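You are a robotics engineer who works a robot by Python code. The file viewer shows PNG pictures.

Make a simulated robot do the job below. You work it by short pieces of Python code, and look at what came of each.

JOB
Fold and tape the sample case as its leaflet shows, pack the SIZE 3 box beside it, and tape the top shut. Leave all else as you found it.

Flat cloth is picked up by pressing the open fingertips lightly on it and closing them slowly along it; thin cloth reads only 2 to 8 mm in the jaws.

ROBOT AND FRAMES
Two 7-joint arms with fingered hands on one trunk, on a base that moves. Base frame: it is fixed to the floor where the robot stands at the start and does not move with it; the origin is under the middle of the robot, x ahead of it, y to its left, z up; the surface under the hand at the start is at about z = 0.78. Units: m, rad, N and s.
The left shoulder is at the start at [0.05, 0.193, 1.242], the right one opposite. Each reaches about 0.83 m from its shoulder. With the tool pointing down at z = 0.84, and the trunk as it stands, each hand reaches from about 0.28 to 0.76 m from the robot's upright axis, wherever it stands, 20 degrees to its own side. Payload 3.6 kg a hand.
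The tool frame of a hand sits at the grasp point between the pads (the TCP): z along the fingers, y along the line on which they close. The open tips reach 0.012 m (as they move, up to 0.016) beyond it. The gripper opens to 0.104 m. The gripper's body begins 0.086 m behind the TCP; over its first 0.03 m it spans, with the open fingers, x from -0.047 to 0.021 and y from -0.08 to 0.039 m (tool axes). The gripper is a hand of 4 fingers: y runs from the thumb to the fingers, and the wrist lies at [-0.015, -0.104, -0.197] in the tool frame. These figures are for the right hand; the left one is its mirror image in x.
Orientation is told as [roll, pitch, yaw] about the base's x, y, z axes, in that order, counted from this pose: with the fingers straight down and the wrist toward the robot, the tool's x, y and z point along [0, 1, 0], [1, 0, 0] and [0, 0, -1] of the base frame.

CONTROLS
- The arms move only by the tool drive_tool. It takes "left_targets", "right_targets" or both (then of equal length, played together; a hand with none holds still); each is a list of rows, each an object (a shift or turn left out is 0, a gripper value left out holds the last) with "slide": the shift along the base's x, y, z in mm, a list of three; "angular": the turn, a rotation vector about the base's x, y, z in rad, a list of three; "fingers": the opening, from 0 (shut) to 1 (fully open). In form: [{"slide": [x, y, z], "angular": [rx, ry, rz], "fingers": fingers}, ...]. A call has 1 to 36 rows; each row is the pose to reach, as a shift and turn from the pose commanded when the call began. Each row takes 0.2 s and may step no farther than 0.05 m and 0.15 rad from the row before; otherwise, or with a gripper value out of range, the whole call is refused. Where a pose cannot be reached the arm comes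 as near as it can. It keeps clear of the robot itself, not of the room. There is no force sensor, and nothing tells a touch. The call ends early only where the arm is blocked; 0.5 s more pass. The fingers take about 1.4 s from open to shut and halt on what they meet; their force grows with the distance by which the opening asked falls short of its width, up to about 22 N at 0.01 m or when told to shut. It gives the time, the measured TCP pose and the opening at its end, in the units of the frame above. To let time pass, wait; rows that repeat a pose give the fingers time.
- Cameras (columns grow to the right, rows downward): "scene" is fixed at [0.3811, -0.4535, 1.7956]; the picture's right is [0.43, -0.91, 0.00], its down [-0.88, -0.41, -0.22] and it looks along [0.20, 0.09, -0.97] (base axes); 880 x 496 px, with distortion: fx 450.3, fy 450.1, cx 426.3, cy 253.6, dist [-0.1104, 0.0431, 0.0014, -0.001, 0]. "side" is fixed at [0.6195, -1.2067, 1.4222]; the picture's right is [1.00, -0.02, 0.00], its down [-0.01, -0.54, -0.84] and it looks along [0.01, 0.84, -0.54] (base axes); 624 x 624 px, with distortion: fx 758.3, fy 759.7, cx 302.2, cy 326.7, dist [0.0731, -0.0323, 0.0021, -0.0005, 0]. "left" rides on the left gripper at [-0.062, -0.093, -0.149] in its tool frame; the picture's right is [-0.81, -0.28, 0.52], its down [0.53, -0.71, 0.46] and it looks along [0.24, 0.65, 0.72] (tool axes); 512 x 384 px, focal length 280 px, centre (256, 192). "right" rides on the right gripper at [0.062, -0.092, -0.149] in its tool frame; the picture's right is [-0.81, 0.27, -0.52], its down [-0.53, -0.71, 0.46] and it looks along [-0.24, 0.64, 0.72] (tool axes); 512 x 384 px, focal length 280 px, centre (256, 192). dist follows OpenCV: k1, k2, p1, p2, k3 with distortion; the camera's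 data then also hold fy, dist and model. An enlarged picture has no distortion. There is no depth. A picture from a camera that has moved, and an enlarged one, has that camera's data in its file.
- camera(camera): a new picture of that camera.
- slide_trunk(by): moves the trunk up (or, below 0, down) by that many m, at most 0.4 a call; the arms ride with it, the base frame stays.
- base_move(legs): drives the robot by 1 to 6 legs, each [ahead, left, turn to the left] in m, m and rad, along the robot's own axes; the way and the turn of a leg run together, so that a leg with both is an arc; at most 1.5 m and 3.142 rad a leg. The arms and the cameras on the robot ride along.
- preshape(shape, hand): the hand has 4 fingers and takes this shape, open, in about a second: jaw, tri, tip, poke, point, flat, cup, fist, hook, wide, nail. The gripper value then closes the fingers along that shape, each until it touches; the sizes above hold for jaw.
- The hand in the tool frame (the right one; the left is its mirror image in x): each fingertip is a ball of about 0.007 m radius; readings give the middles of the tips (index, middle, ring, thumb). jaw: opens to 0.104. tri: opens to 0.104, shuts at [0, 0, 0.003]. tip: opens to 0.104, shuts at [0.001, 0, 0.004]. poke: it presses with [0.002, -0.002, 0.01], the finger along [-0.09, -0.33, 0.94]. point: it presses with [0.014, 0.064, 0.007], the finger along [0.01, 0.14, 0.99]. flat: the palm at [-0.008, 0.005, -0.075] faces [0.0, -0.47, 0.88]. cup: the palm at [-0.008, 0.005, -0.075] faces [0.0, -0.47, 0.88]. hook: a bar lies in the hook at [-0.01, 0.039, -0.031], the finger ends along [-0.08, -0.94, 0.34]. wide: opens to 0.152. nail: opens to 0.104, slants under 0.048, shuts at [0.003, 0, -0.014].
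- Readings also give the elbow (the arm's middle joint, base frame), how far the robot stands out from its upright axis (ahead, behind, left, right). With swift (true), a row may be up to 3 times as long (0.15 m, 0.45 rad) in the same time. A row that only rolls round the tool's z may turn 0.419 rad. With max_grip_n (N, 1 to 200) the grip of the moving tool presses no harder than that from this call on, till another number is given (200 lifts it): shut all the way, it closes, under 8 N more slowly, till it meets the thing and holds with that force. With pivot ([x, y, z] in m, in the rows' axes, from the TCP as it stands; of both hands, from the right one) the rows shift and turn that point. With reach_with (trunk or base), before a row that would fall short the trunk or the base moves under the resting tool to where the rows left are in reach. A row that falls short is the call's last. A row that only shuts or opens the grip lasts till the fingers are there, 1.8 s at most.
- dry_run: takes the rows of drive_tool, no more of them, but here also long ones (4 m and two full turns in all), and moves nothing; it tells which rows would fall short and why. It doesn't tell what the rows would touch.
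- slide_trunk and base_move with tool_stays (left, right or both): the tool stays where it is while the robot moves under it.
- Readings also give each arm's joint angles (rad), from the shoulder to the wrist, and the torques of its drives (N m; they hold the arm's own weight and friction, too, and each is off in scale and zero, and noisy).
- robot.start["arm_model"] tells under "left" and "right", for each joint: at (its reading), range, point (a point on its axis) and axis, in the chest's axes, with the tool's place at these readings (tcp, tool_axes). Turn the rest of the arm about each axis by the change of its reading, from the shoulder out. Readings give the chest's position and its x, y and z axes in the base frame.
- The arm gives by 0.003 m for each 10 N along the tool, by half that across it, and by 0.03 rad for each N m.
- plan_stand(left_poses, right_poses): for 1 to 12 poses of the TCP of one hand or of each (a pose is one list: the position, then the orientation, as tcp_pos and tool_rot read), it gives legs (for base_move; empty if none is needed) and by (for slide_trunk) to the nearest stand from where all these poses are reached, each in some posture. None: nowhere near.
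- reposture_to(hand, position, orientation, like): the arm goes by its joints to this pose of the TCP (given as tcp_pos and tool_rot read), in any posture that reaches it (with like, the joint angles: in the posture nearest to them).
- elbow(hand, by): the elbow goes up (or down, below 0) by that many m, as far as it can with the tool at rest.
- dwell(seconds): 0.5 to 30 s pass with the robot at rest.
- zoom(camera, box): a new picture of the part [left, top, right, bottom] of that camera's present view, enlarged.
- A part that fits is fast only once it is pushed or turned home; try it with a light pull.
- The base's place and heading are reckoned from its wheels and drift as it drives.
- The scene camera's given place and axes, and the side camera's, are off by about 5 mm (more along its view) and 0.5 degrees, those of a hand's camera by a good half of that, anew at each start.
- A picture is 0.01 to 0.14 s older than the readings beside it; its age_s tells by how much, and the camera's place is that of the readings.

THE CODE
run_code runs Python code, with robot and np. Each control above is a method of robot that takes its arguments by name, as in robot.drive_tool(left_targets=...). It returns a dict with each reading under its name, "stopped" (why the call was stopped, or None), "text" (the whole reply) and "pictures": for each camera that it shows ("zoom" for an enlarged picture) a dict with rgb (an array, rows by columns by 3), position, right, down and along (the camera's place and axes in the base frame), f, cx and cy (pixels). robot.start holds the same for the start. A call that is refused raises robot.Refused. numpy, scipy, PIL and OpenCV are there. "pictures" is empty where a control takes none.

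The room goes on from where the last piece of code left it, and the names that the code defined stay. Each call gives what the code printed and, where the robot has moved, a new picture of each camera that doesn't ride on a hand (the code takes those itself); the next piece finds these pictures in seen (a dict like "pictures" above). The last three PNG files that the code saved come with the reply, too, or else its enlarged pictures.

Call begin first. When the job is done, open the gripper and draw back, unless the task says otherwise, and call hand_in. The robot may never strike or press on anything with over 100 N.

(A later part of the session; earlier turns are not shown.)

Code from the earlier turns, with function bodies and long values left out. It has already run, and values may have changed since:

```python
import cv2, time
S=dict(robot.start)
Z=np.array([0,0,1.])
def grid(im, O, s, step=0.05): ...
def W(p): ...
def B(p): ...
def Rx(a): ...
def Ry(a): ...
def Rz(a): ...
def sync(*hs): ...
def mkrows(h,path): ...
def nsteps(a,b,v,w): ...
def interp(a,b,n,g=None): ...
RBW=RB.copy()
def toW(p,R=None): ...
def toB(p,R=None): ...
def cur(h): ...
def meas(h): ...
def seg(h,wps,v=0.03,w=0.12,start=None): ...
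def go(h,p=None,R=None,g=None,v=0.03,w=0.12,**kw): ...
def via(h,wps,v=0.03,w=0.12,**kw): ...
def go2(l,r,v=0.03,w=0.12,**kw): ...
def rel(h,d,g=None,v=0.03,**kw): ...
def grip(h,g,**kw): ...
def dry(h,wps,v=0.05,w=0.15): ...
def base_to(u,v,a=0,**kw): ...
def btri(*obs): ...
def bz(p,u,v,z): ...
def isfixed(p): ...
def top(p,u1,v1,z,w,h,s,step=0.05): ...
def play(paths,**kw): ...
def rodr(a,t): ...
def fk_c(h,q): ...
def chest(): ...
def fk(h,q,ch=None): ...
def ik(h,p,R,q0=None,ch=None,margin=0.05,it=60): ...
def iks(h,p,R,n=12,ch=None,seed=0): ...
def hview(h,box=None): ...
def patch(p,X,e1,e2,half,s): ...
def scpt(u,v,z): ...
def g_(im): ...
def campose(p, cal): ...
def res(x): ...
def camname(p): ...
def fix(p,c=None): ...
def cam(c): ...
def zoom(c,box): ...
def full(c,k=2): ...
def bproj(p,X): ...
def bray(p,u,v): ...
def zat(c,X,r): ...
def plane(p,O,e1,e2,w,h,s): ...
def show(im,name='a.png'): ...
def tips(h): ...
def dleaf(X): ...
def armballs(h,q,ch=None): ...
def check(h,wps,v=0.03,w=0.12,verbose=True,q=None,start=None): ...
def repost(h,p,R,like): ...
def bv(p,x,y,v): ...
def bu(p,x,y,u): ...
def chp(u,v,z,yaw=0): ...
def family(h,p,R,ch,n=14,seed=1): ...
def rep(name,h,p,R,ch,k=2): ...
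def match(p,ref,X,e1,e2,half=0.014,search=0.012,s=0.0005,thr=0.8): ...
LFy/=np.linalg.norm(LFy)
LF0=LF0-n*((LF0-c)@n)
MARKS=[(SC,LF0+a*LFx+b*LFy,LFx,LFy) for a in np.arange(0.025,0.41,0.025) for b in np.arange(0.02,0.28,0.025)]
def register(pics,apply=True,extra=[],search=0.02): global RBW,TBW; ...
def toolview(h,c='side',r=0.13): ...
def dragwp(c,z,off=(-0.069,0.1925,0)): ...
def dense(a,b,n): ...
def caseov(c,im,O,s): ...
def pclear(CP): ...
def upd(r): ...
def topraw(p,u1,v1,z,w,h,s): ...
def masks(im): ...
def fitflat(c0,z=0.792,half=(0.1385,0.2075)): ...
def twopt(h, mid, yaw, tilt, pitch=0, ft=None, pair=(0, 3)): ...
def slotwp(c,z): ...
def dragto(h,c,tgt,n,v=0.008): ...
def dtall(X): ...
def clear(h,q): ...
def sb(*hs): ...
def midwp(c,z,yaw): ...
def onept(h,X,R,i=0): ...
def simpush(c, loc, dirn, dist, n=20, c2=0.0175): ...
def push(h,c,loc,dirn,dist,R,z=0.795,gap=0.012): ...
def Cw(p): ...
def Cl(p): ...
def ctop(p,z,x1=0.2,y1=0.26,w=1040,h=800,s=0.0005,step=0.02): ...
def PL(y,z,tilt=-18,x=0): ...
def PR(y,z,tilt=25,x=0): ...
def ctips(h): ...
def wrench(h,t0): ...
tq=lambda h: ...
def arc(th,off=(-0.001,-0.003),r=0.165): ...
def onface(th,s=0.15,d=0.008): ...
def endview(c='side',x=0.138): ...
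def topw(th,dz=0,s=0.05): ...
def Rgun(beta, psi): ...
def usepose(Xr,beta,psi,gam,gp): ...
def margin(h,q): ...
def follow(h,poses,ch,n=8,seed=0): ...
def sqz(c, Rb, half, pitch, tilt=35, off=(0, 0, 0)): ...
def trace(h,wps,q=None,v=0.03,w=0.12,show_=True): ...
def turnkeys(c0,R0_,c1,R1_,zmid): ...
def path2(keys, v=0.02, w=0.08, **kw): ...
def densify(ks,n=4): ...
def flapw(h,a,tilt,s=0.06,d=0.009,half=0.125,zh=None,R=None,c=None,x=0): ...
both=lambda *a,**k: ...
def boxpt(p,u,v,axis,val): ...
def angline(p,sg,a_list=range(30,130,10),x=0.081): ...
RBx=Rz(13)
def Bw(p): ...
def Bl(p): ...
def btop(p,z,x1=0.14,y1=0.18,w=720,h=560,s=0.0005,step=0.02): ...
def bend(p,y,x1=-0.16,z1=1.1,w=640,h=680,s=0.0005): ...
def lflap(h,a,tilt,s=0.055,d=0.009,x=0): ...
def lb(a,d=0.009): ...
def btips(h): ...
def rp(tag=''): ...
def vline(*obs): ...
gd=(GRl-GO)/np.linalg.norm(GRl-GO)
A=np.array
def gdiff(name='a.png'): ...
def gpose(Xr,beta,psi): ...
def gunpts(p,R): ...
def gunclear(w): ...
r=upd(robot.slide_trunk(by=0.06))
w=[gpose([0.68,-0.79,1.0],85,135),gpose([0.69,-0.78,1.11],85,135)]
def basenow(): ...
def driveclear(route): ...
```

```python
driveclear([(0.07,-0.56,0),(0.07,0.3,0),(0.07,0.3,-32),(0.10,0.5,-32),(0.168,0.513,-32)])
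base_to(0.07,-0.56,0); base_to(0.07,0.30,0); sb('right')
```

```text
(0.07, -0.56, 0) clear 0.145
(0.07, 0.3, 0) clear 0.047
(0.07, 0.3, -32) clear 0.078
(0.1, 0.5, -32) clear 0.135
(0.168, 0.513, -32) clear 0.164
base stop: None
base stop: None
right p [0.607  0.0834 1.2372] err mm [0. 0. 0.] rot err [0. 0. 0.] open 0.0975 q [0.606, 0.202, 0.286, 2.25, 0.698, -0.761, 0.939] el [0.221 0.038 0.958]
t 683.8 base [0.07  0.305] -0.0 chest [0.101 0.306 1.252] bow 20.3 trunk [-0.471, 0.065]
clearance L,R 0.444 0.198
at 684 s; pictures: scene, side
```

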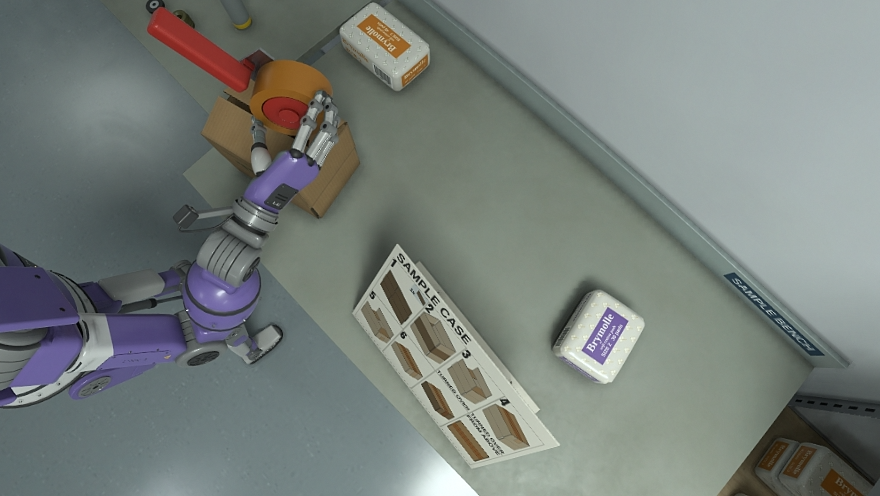

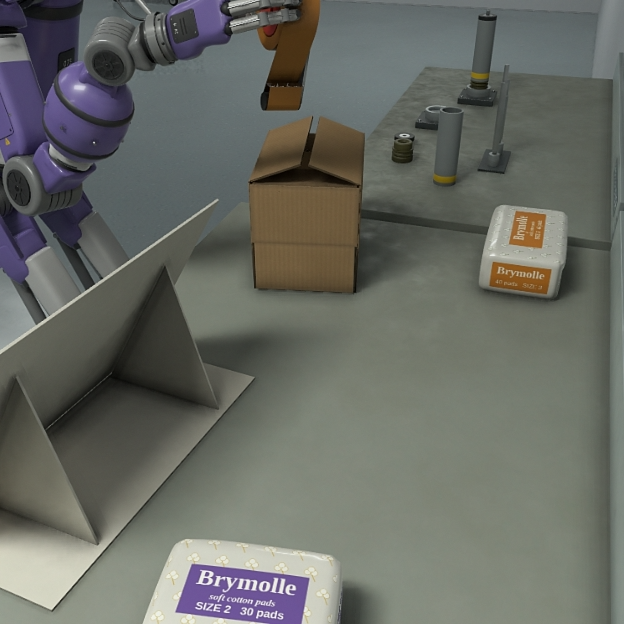

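```python
G=gunpts(*meas('right')); Xr=(G[0]+G[1])/2; print(Xr)
show(zat('side',Xr+[0,0,0.04],0.09),'a.png')
base_to(0.07,0.30,-32); base_to(0.10,0.50,-32); base_to(0.168,0.513,-32); sb('left','right')
G=gunpts(*meas('right')); Xr=(G[0]+G[1])/2; print(Xr)
show(zat('side',Xr+[0,0,0.04],0.09),'b.png')
```

```text
[0.6247 0.0858 1.1132]
base stop: None
base stop: None
base stop: None
left p [0.6359 0.5627 1.2807] err mm [0. 0. 0.] rot err [0. 0. 0.] open 0.0621 q [0.894, 1.681, 0.168, 2.075, 2.046, -1.299, 0.01] el [0.483 0.907 1.293]
right p [0.5036 0.0365 1.2365] err mm [0. 0. 0.] rot err [0. 0. 0.] open 0.0974 q [0.606, 0.202, 0.286, 2.25, 0.698, -0.761, 0.939] el [0.157 0.206 0.958]
t 690.8 base [0.168 0.509] -32.3 chest [0.195 0.495 1.252] bow 20.2 trunk [-0.471, 0.065]
clearance L,R 0.369 0.223
[0.52   0.0291 1.1125]
at 691 s; pictures: scene, side, a.png, b.png
```

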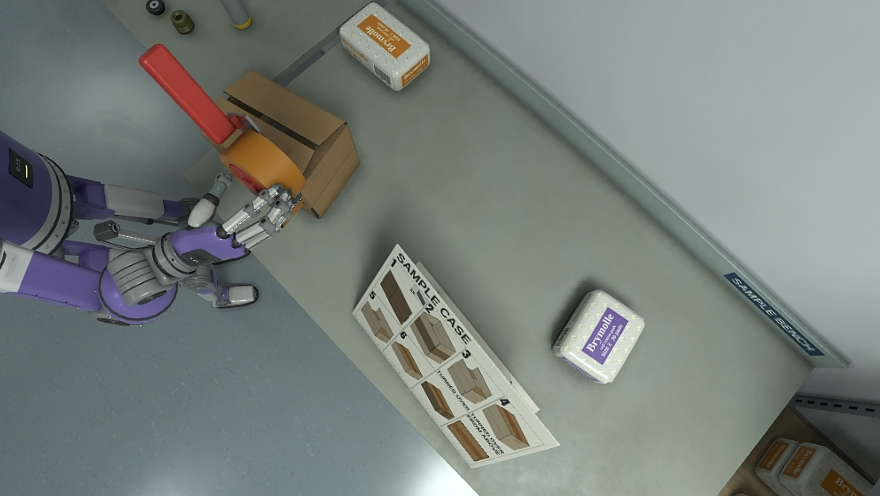

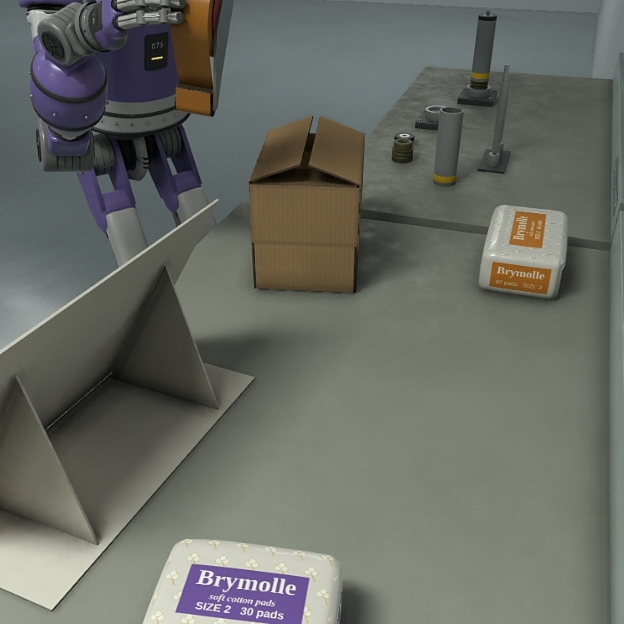

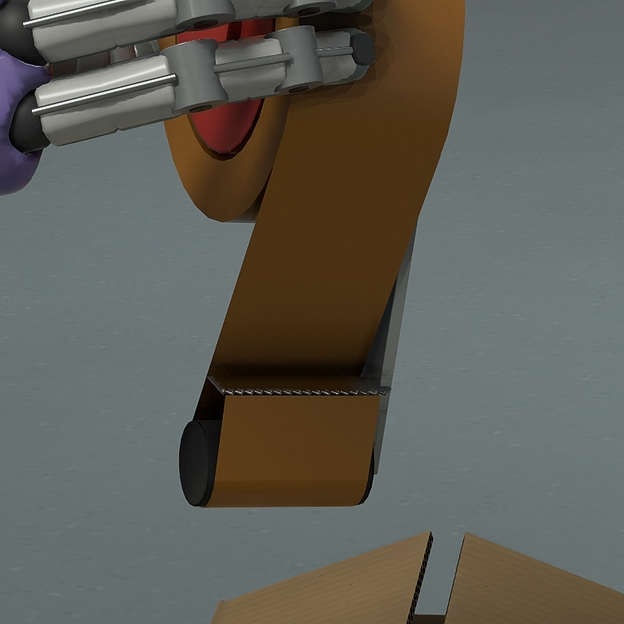

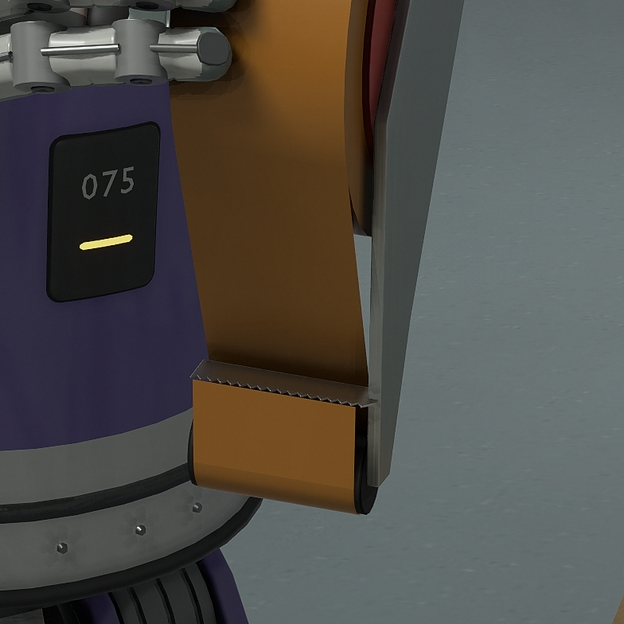

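```python
print(len(MARKS),[m[1].round(3) for m in MARKS][:30])
show(full('left'),'a.png'); show(full('right'),'b.png'); print(meas('left')[1].round(2))
```

```text
176 [array([ 0.59 , -0.15 ,  1.029]), array([ 0.577, -0.149,  1.007]), array([ 0.565, -0.147,  0.986]), array([ 0.553, -0.146,  0.964]), array([ 0.541, -0.144,  0.942]), array([ 0.528, -0.143,  0.92 ]), array([ 0.516, -0.142,  0.899]), array([ 0.504, -0.14 ,  0.877]), array([ 0.492, -0.139,  0.855]), array([ 0.479, -0.137,  0.833]), array([ 0.467, -0.136,  0.812]), array([ 0.587, -0.175,  1.029]), array([ 0.575, -0.173,  1.007]), array([ 0.562, -0.172,  0.986]), array([ 0.55 , -0.171,  0.964]), array([ 0.538, -0.169,  0.942]), array([ 0.525, -0.168,  0.92 ]), array([ 0.513, -0.166,  0.899]), array([ 0.501, -0.165,  0.877]), array([ 0.489, -0.164,  0.855]), array([ 0.476, -0.162,  0.834]), array([ 0.464, -0.161,  0.812]), array([ 0.584, -0.2  ,  1.029]), array([ 0.572, -0.198,  1.007]), array([ 0.559, -0.197,  0.986]), array([ 0.547, -0.195,  0.964]), array([ 0.535, -0.194,  0.942]), array([ 0.522, -0.193,  0.921]), array([ 0.51 , -0.191,  0.899]), array([ 0.498, -0.19 ,  0.877])]
[[ 0.92  0.38  0.07]
 [ 0.39 -0.91 -0.16]
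 [ 0.    0.18 -0.98]]
at 691 s; pictures: a.png, b.png
```

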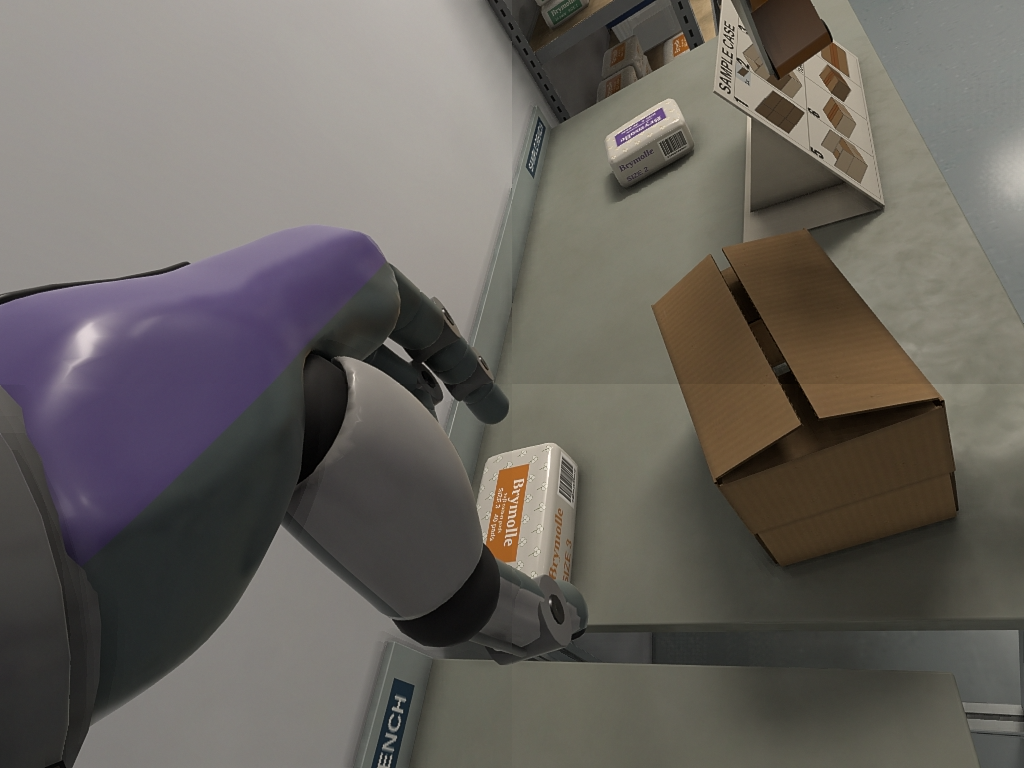

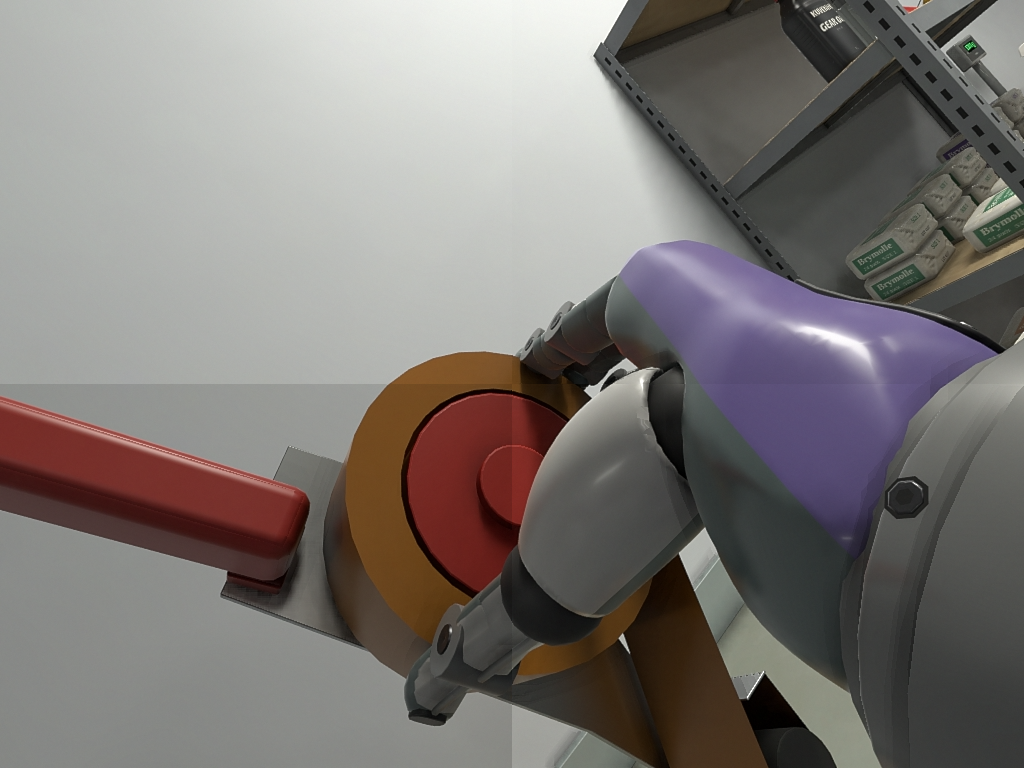

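```python
pl=full('left'); register([pl],apply=False,search=0.03)
ps=full('scene'); pd=full('side')
def mark(p,Xs,k=1,col=(0,255,255),im=None,r=3):
    im=p['rgb'].astype(np.uint8).copy() if im is None else im
    for X in Xs:
        uv=bproj(p,A(X)); cv2.circle(im,(int(round(uv[0]*8)),int(round(uv[1]*8))),r*8,col,1,cv2.LINE_AA,3)
    return im
cs=[Bw([sx*0.088,sy*0.1265,z]) for sx in(-1,1) for sy in(-1,1) for z in(0.7805,0.972)]
show(mark(pl,cs+[LF0,LF0+0.3*LFy]),'a.png'); show(mark(pd,cs)[100:700,300:900],'b.png'); show(mark(ps,cs)[50:550,300:900],'c.png')
```

```text
register n 42 du,dv mm [ 0.8 -4.3] dyaw 0.62 median res mm 0.7
at 691 s; pictures: a.png, b.png, c.png
```

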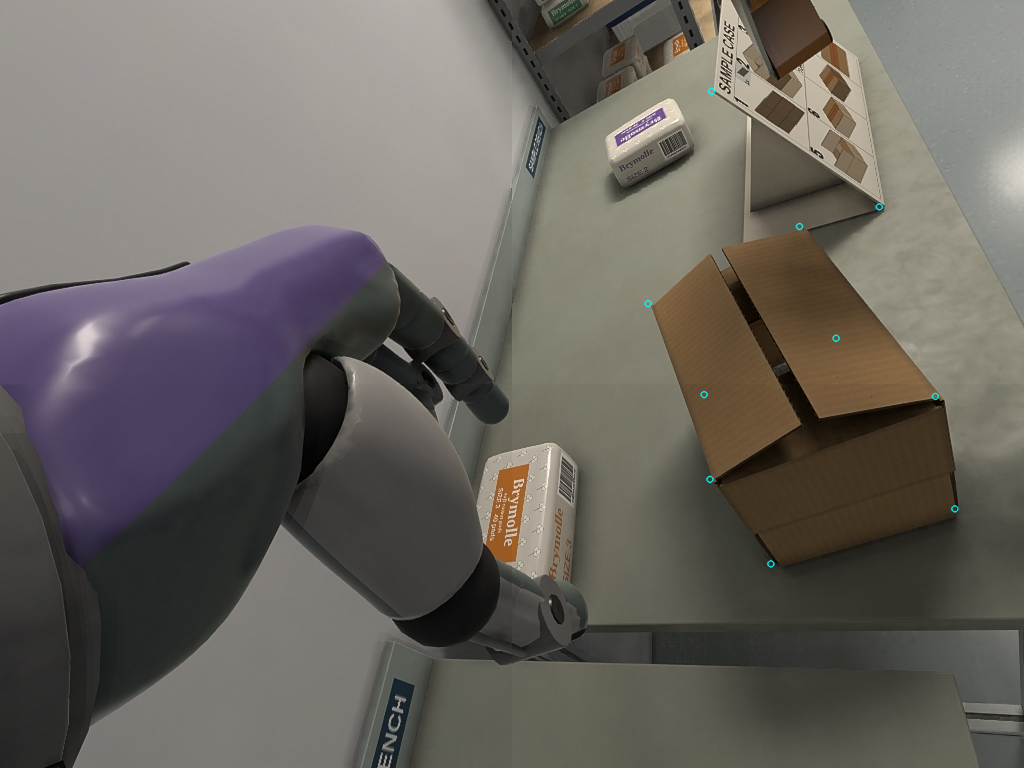

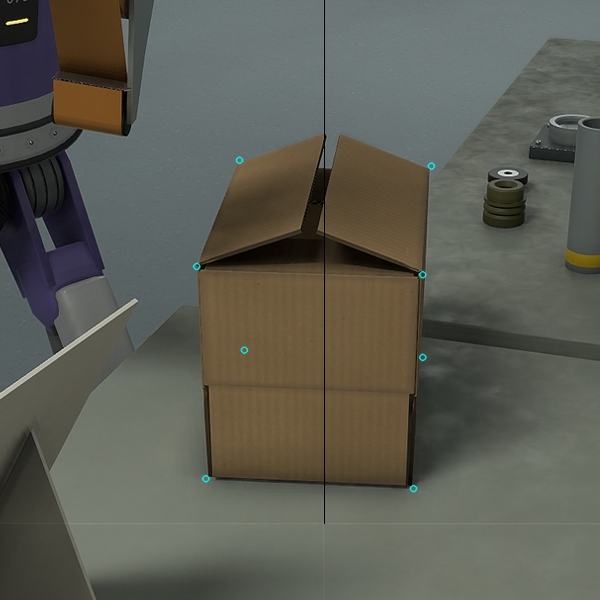

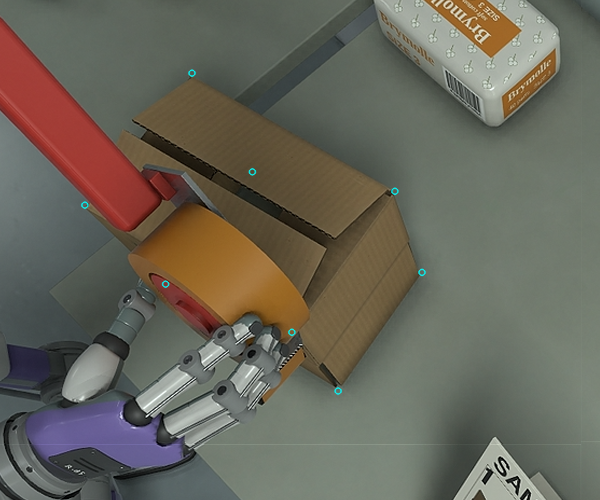

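```python
register([pl],search=0.03); sync()
w=[gpose(Bw([0,-0.21,1.10]),85,103),gpose(Bw([0,-0.19,1.0]),85,103)]
trace('right',w); gunclear(w); check('right',w)
print(Bl(meas('right')[0]))
for y,z,b in ((-0.14,0.92,95),(-0.14,0.985,90),(-0.12,0.9875,75),(0,0.9875,75),(0.125,0.9875,75),(0.14,0.97,75),(0.14,0.90,85),(0.14,0.9,110)):
    w.append(gpose(Bw([0,y,z]),b,103))
trace('right',w)
```

```text
register n 42 du,dv mm [ 0.8 -4.3] dyaw 0.62 median res mm 0.7
   r [ 0.82 -0.01  0.07  1.91  0.44 -0.59  0.86] err 0.0 step 0.08 clear 0.189
   r [ 0.61  0.05 -0.03  1.83  0.55 -0.28  0.78] err 0.0 step 0.08 clear 0.141
gun clearance 0.168 lowest 1.0
right worst (0.32, 'j4 row 0') fails [] leaf 0.141 q_end [ 0.61  0.05 -0.03  1.83  0.55 -0.28  0.78] elbow [0.19 0.24 0.95]
[-0.1454 -0.1874  1.2365]
   r [ 0.82 -0.01  0.07  1.91  0.44 -0.59  0.86] err 0.0 step 0.08 clear 0.189
   r [ 0.61  0.05 -0.03  1.83  0.55 -0.28  0.78] err 0.0 step 0.08 clear 0.141
   r [ 0.47 -0.02 -0.04  1.78  0.57 -0.2   0.8 ] err 0.0 step 0.05 clear 0.14
   r [ 0.51 -0.1  -0.    1.93  0.47 -0.36  0.77] err 0.0 step 0.05 clear 0.165
   r [ 0.42  0.01 -0.17  1.96  0.45 -0.11  0.65] err 0.0 step 0.09 clear 0.219
   r [ 0.14 -0.22 -0.35  2.13  0.27 -0.08  0.51] err 0.0 step 0.07 clear 0.332
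   r [-0.16 -0.35 -0.65  2.14  0.1   0.12  0.34] err 0.0 step 0.06 clear 0.339
   r [-0.19 -0.33 -0.66  2.08  0.1   0.2   0.34] err 0.0 step 0.08 clear 0.325
   r [-0.16 -0.31 -0.56  1.94  0.21  0.28  0.46] err 0.0 step 0.05 clear 0.317
   r [-0.07 -0.27 -0.55  2.07  1.96  0.29 -0.86] err 0.0 step 0.89 clear 0.348
at 691 s; pictures: none, as the robot has not moved
```

```python
via('right',w[:2],v=0.025); sb('right')
def rollerp():
    G=gunpts(*meas('right')); return (G[0]+G[1])/2
Xr=rollerp(); print(Xr,Bl(Xr))
z1=zat('side',Xr+[0,0,0.01],0.05); z2=zat('scene',Xr+[0,0,0.01],0.05); z3=zat('left',Xr+[0,0,0.01],0.06)
m1=meas('right')
show(z1,'a.png'); show(z2,'b.png'); show(z3,'c.png')
```

```text
right p [0.6375 0.0701 1.1239] err mm [ 2.7  0.3 -0.1] rot err [ 0.1  0.  -0.1] open 0.0973 q [0.623, 0.157, -0.122, 1.82, 0.206, -0.236, 1.218] el [0.178 0.216 0.955]
t 693.5 base [0.167 0.501] -31.7 chest [0.194 0.488 1.252] bow 20.3 trunk [-0.471, 0.065]
clearance L,R 0.37 0.142
[0.6537 0.0624 0.9999] [ 0.0042 -0.1901  0.9999]
at 693 s; pictures: scene, side, a.png, b.png, c.png
```

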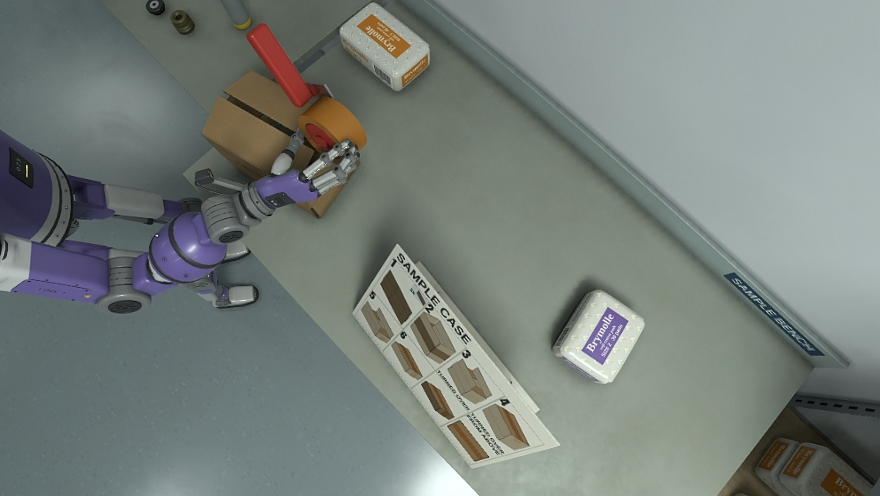

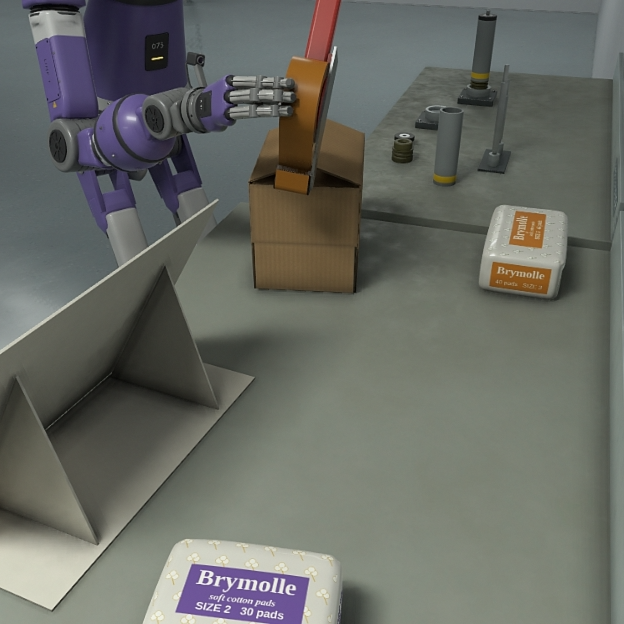

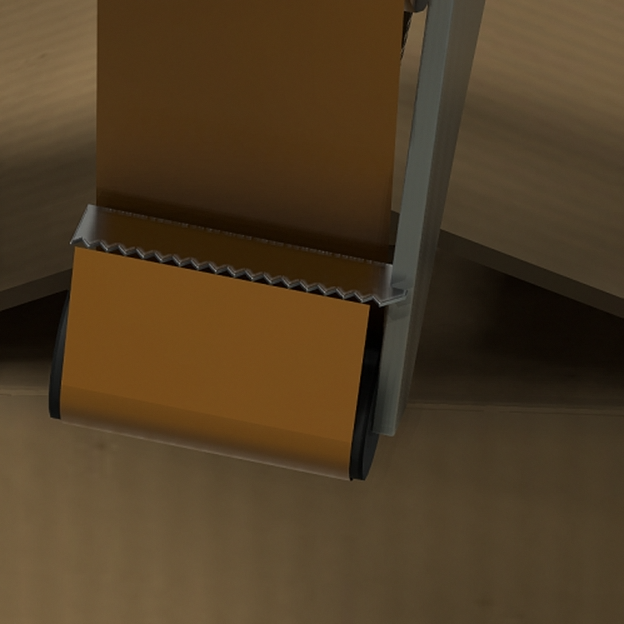

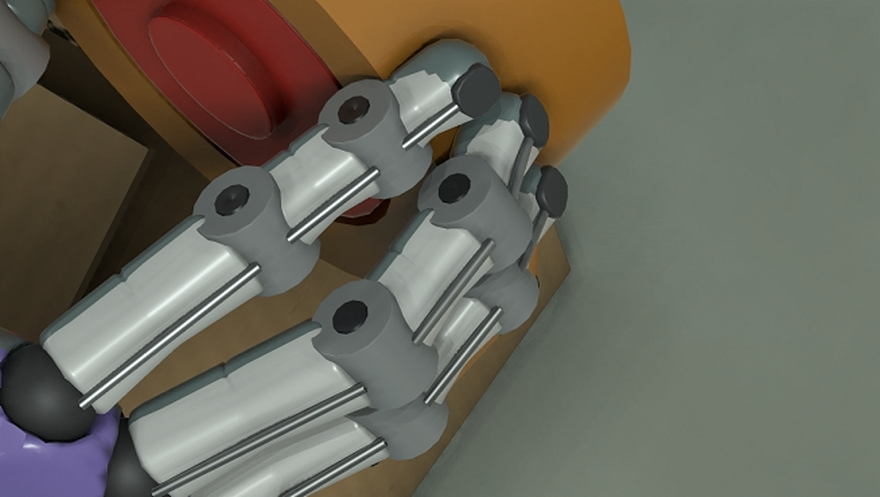

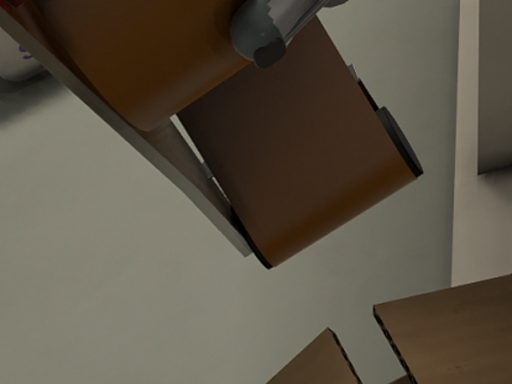

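```python
def tangent_axis(obs,r=0.012,X0=None):
    # obs: (pic,(u1,v1),(u2,v2),(uin,vin)) silhouette line and a pixel on the inner side
    P=[]
    for p,a,b,c in obs:
        o,d1=bray(p,*a); _,d2=bray(p,*b); _,d3=bray(p,*c); n=np.cross(d1,d2); n/=np.linalg.norm(n); n*=np.sign(n@d3); P.append((n,n@o+r))
    ax=np.cross(P[0][0],P[1][0]); ax/=np.linalg.norm(ax)
    X=np.linalg.solve(np.array([P[0][0],P[1][0],ax]),[P[0][1],P[1][1],ax@X0]); return X,ax
def along(p,uv,X,ax):
    o,d=bray(p,*uv); s=np.linalg.lstsq(np.stack([ax,-d],1),o-X,rcond=None)[0]; return s[0]
X,ax=tangent_axis([(z1,(57,419),(357,480),(200,350)),(z3,(268,268),(421,175),(300,180))],X0=Xr)
if ax@RBx[:,0]<0: ax=-ax
print(Bl(X),RBx.T@ax)
print([round(along(z1,uv,X,ax),4) for uv in((52,418),(60,420),(351,478),(364,480))],[round(along(z3,uv,X,ax),4) for uv in((422,174),(417,178),(272,266),(267,268))])
print(np.degrees(np.arcsin((RBx.T@ax)[1:])))
```

```text
[ 0.0037 -0.1929  0.9979] [ 0.9869 -0.0853 -0.1368]
[np.float64(-0.0409), np.float64(-0.0395), np.float64(0.0088), np.float64(0.0109)] [np.float64(-0.0431), np.float64(-0.0414), np.float64(0.0075), np.float64(0.0091)]
[-4.8956 -7.8616]
at 693 s; pictures: none, as the robot has not moved
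```

```python
g1=full('right'); upd(robot.dwell(seconds=10)); g2=full('right'); z1b=zat('side',Xr+[0,0,0.01],0.05)
def ovl(a,b,name='a.png',k=1,red=True):
    e=cv2.Canny(cv2.cvtColor(a['rgb'].astype(np.uint8),cv2.COLOR_RGB2GRAY),30,70); r=a['rgb'].astype(int); m=cv2.dilate(((r[...,0]-r[...,2])>25).astype(np.uint8),np.ones((5,5)))>0 if red else True
    im=b['rgb'].astype(np.uint8).copy(); im[(e>0)&m]=(0,255,255); show(cv2.resize(im,None,fx=k,fy=k),name)
ovl(g1,g2,'a.png'); ovl(z1,z1b,'b.png'); gdiff('c.png'); sb('right'); print(S['right_fingertips'])
```

```text
right p [0.6352 0.0695 1.1235] err mm [ 0.4 -0.3 -0.5] rot err [ 0.2  0.  -0.1] open 0.098 q [0.621, 0.159, -0.122, 1.824, 0.206, -0.239, 1.218] el [0.177 0.214 0.954]
t 703.5 base [0.167 0.501] -31.7 chest [0.194 0.488 1.252] bow 20.3 trunk [-0.471, 0.065]
clearance L,R 0.37 0.142
[[0.005, 0.0579, 0.0026], [-0.0097, 0.0567, 0.0038], [-0.0278, 0.0509, 0.001], [0.0001, -0.0605, 0.001]]
at 703 s; pictures: scene, side, a.png, b.png, c.png
```

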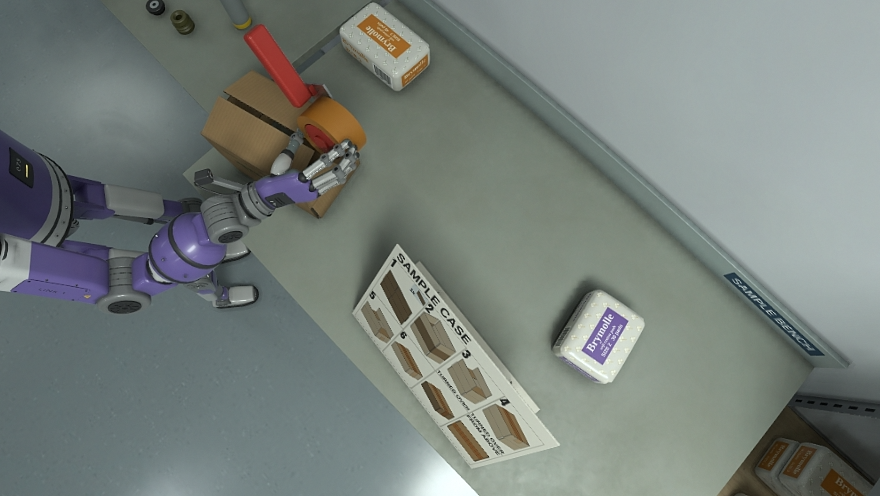

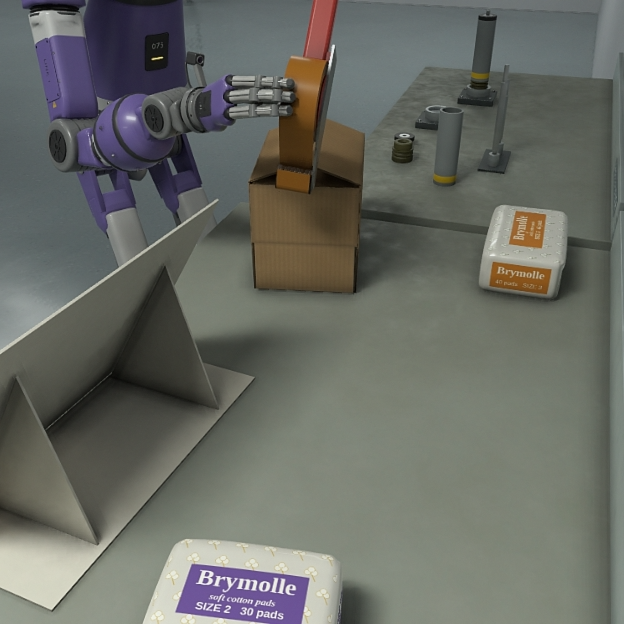

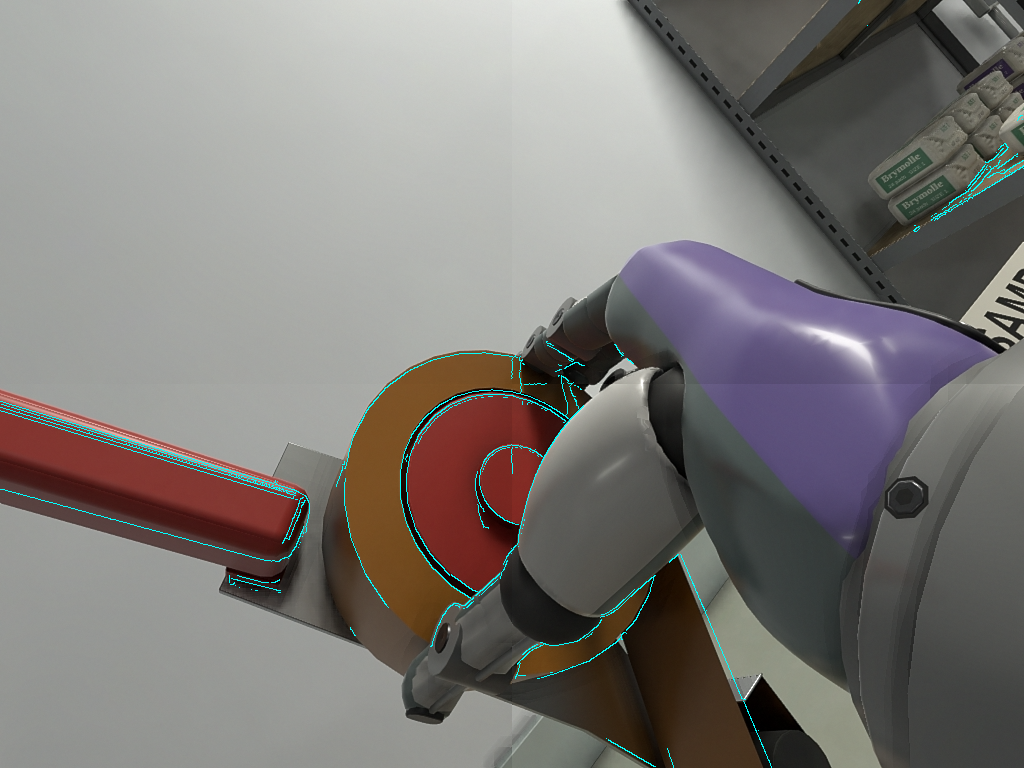

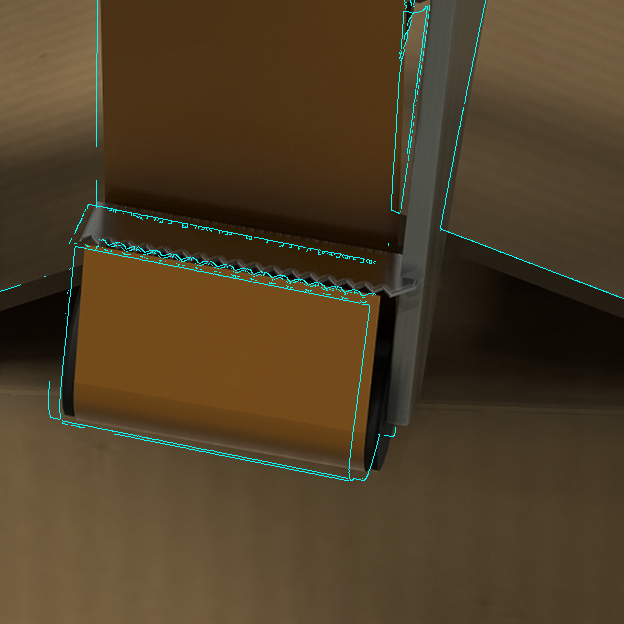

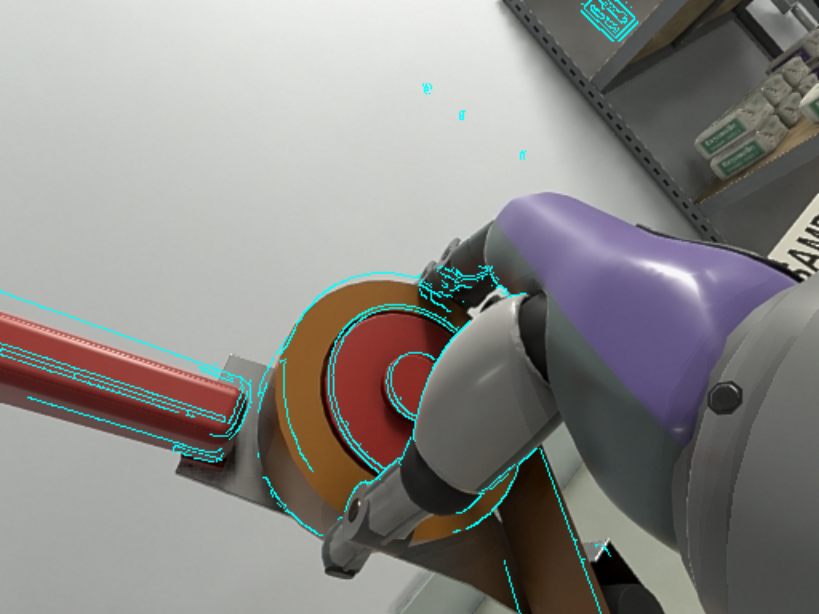

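```python
upd(robot.dwell(seconds=10)); g3=full('right'); z1c=zat('side',Xr+[0,0,0.01],0.05); z3c=zat('left',Xr+[0,0,0.01],0.06)
ovl(g2,g3,'a.png'); ovl(z1b,z1c,'b.png'); show(z3c,'c.png'); sb('right'); print(S['right_fingertips'])
```

```text
right p [0.6352 0.0695 1.1235] err mm [ 0.4 -0.3 -0.5] rot err [ 0.2  0.  -0.1] open 0.095 q [0.621, 0.159, -0.122, 1.824, 0.206, -0.239, 1.218] el [0.177 0.214 0.954]
t 713.5 base [0.167 0.501] -31.7 chest [0.194 0.488 1.252] bow 20.3 trunk [-0.471, 0.065]
clearance L,R 0.37 0.142
[[0.005, 0.0579, 0.0026], [-0.0097, 0.0567, 0.0038], [-0.0278, 0.0509, 0.001], [0.0001, -0.0605, 0.001]]
at 713 s; pictures: scene, side, a.png, b.png, c.png
```

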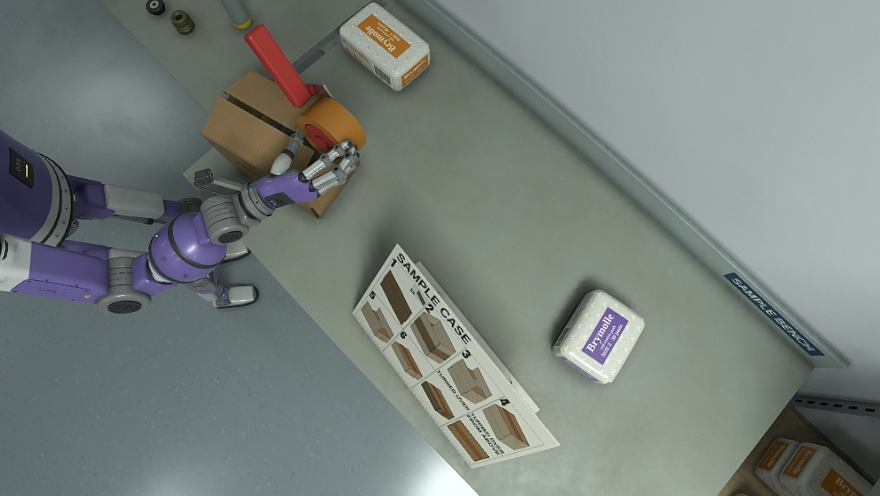

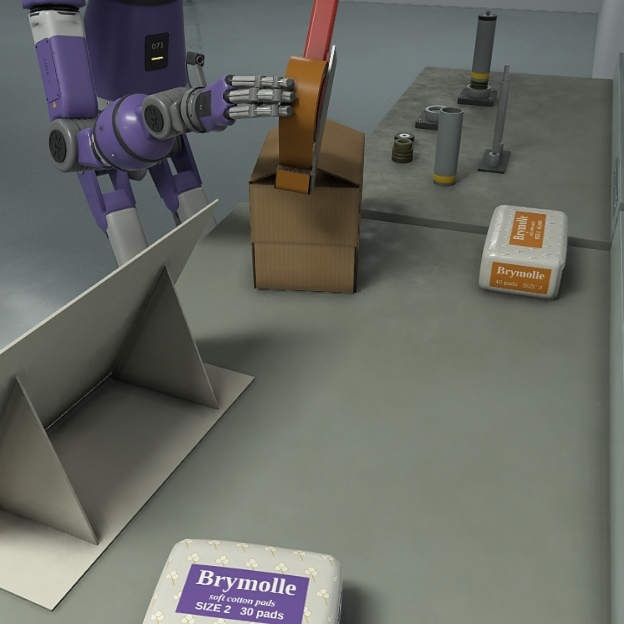

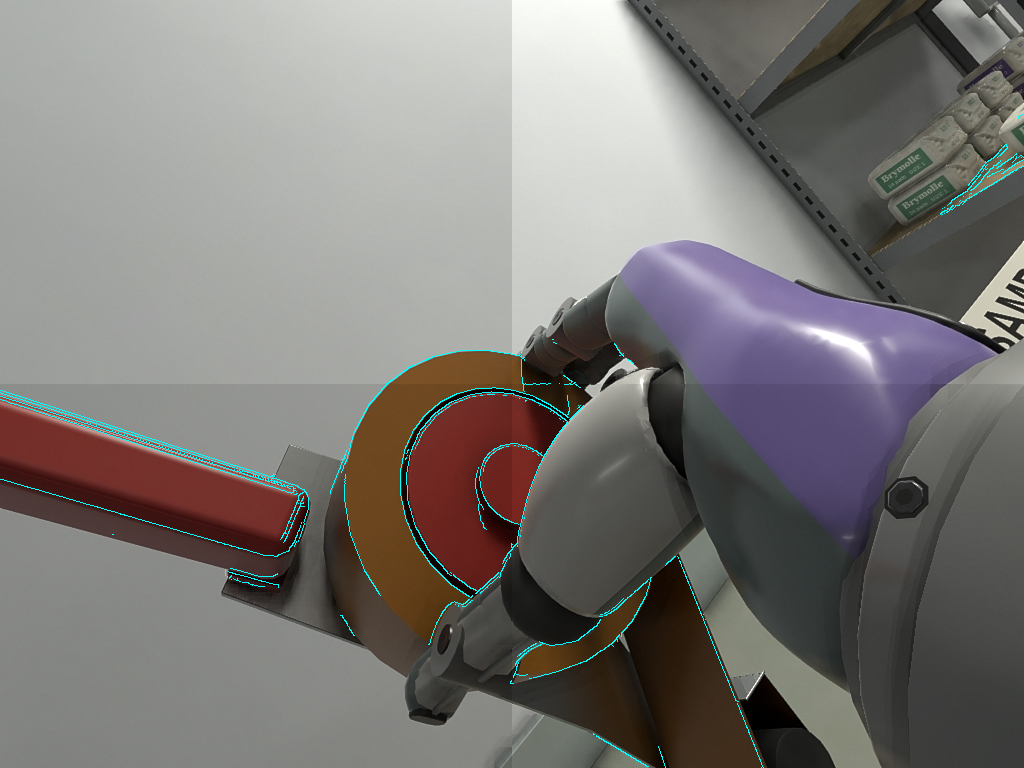

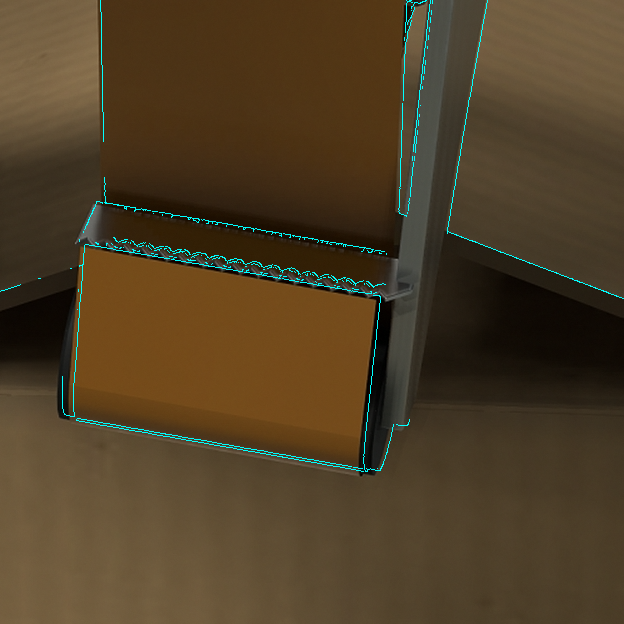

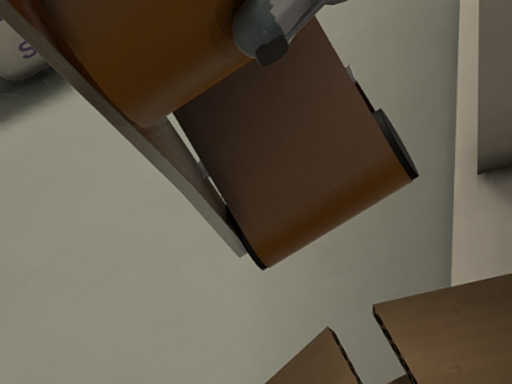

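```python
X,ax=tangent_axis([(z1c,(66,419),(368,474),(200,350)),(z3c,(264,269),(416,179),(300,180))],X0=Xr)
if ax@RBx[:,0]<0: ax=-ax
s1=[along(z1c,uv,X,ax) for uv in((70,420),(360,473))]; s3=[along(z3c,uv,X,ax) for uv in((412,181),(268,266))]
print(Bl(X),RBx.T@ax,np.round(s1,4),np.round(s3,4))
Xc=X+ax*np.mean(s1+s3); p,R=meas('right')
def setgun(Xc,ax):
    global GX,GF
    p,R=meas('right'); GX=R.T@(Xc-p); n=R.T@(-ax); e=A([0,0,0.0125])-GX; print('dist to roll',np.linalg.norm(e-n*(n@e)).round(4),'axial',(n@e).round(4)); e-=n*(n@e); e/=np.linalg.norm(e); GF=np.stack([e,np.cross(n,e),n],1); print(GX.round(4),GF.round(3))
setgun(Xc,ax)
def gframe(beta,psi):
    t=Rz(psi)@[1,0,0]; n=np.cross(Z,t); e=np.cos(np.radians(beta))*t+np.sin(np.radians(beta))*Z; return np.stack([e,np.cross(n,e),n],1)
def gpose(Xr,beta,psi):
    R=gframe(beta,psi)@GF.T; return A(Xr)-R@GX,R
def gnow(pr=None):
    p,R=pr or meas('right'); F=R@GF; Fb=RBx.T@F; X=p+R@GX
    return Bl(X).round(4),'beta',np.degrees(np.arctan2(Fb[2,0],Fb[1,0])).round(1),'axis y,z deg',np.degrees(np.arcsin(-Fb[1:,2])).round(1)
print(gnow())
# gun model points in gun frame (e, n x e, n), origin roller centre
e0=np.r_[-gd,0]; F0=np.stack([e0,np.cross(Z,e0),Z],1); print('butt',F0.T@(A([0.636,-0.849,0])-[0.9298,-0.8332,0]))
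im=mark(g3,[p+R@(GX+GF@A([0.121+0.0535*np.cos(a),0.0535*np.sin(a),0.024])) for a in np.linspace(0,6.28,24)]+[p+R@(GX+GF@A([0.121,0,0.028]))]); show(im,'a.png')
```

```text
[ 0.0039 -0.192   0.9986] [ 0.9898 -0.0799 -0.1176] [-0.0383  0.0097] [-0.04    0.0082]
dist to roll 0.1241 axial 0.0042
[-0.1167 -0.041   0.0012] [[ 0.935  0.325  0.14 ]
 [ 0.331 -0.943 -0.021]
 [ 0.125  0.066 -0.99 ]]
(array([-0.011 , -0.1908,  1.0004]), 'beta', np.float64(84.7), 'axis y,z deg', array([-4.6, -6.8]))
butt [0.2706 0.1155 0.    ]
at 713 s; pictures: a.png
```

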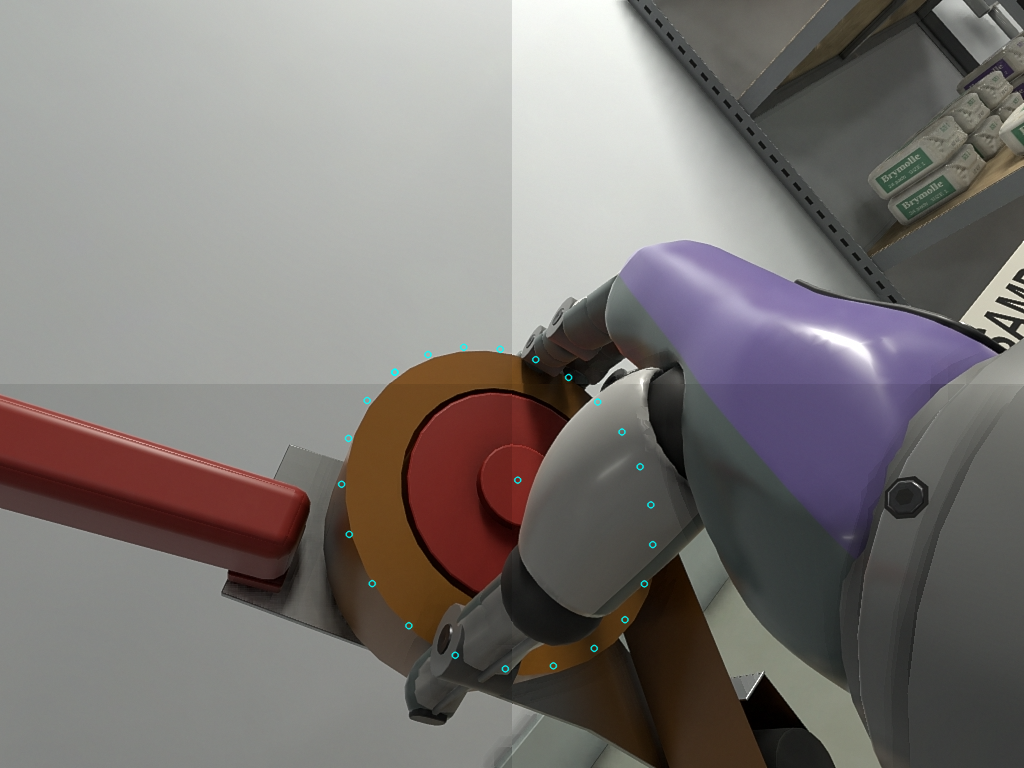

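```python
def gw(X,pr=None):
    p,R=pr or meas('right'); return p+(GX+A(X)@GF.T)@R.T
def gl(Xw,pr=None):
    p,R=pr or meas('right'); return ((A(Xw)-p)@R-GX)@GF
def onplate(pic,uv,n=-0.027):
    o,d=bray(pic,*uv); a=gl(o); b=gl(o+d)-a; return (a+b*(n-a[2])/b[2]).round(4)
for uv in ((289,445),(222,593),(356,640),(600,740),(650,765),(345,462),(625,640),(660,740)): print(uv,onplate(g3,uv))
pl=full('left'); G=gw([0.1,0,0]); zl=zat('left',G,0.17); show(zl,'a.png'); zs=zat('scene',G,0.2); show(zs,'b.png'); zd=zat('side',G,0.16); show(zd,'c.png')
```

```text
(289, 445) [ 0.1908  0.023  -0.027 ]
(222, 593) [ 0.1649  0.0715 -0.027 ]
(356, 640) [ 0.1234  0.0537 -0.027 ]
(600, 740) [ 0.0348  0.0202 -0.027 ]
(650, 765) [ 0.0142  0.0139 -0.027 ]
(345, 462) [ 0.1722  0.0125 -0.027 ]
(625, 640) [ 0.0436 -0.0158 -0.027 ]
(660, 740) [ 0.0144  0.0043 -0.027 ]
at 713 s; pictures: a.png, b.png, c.png
```

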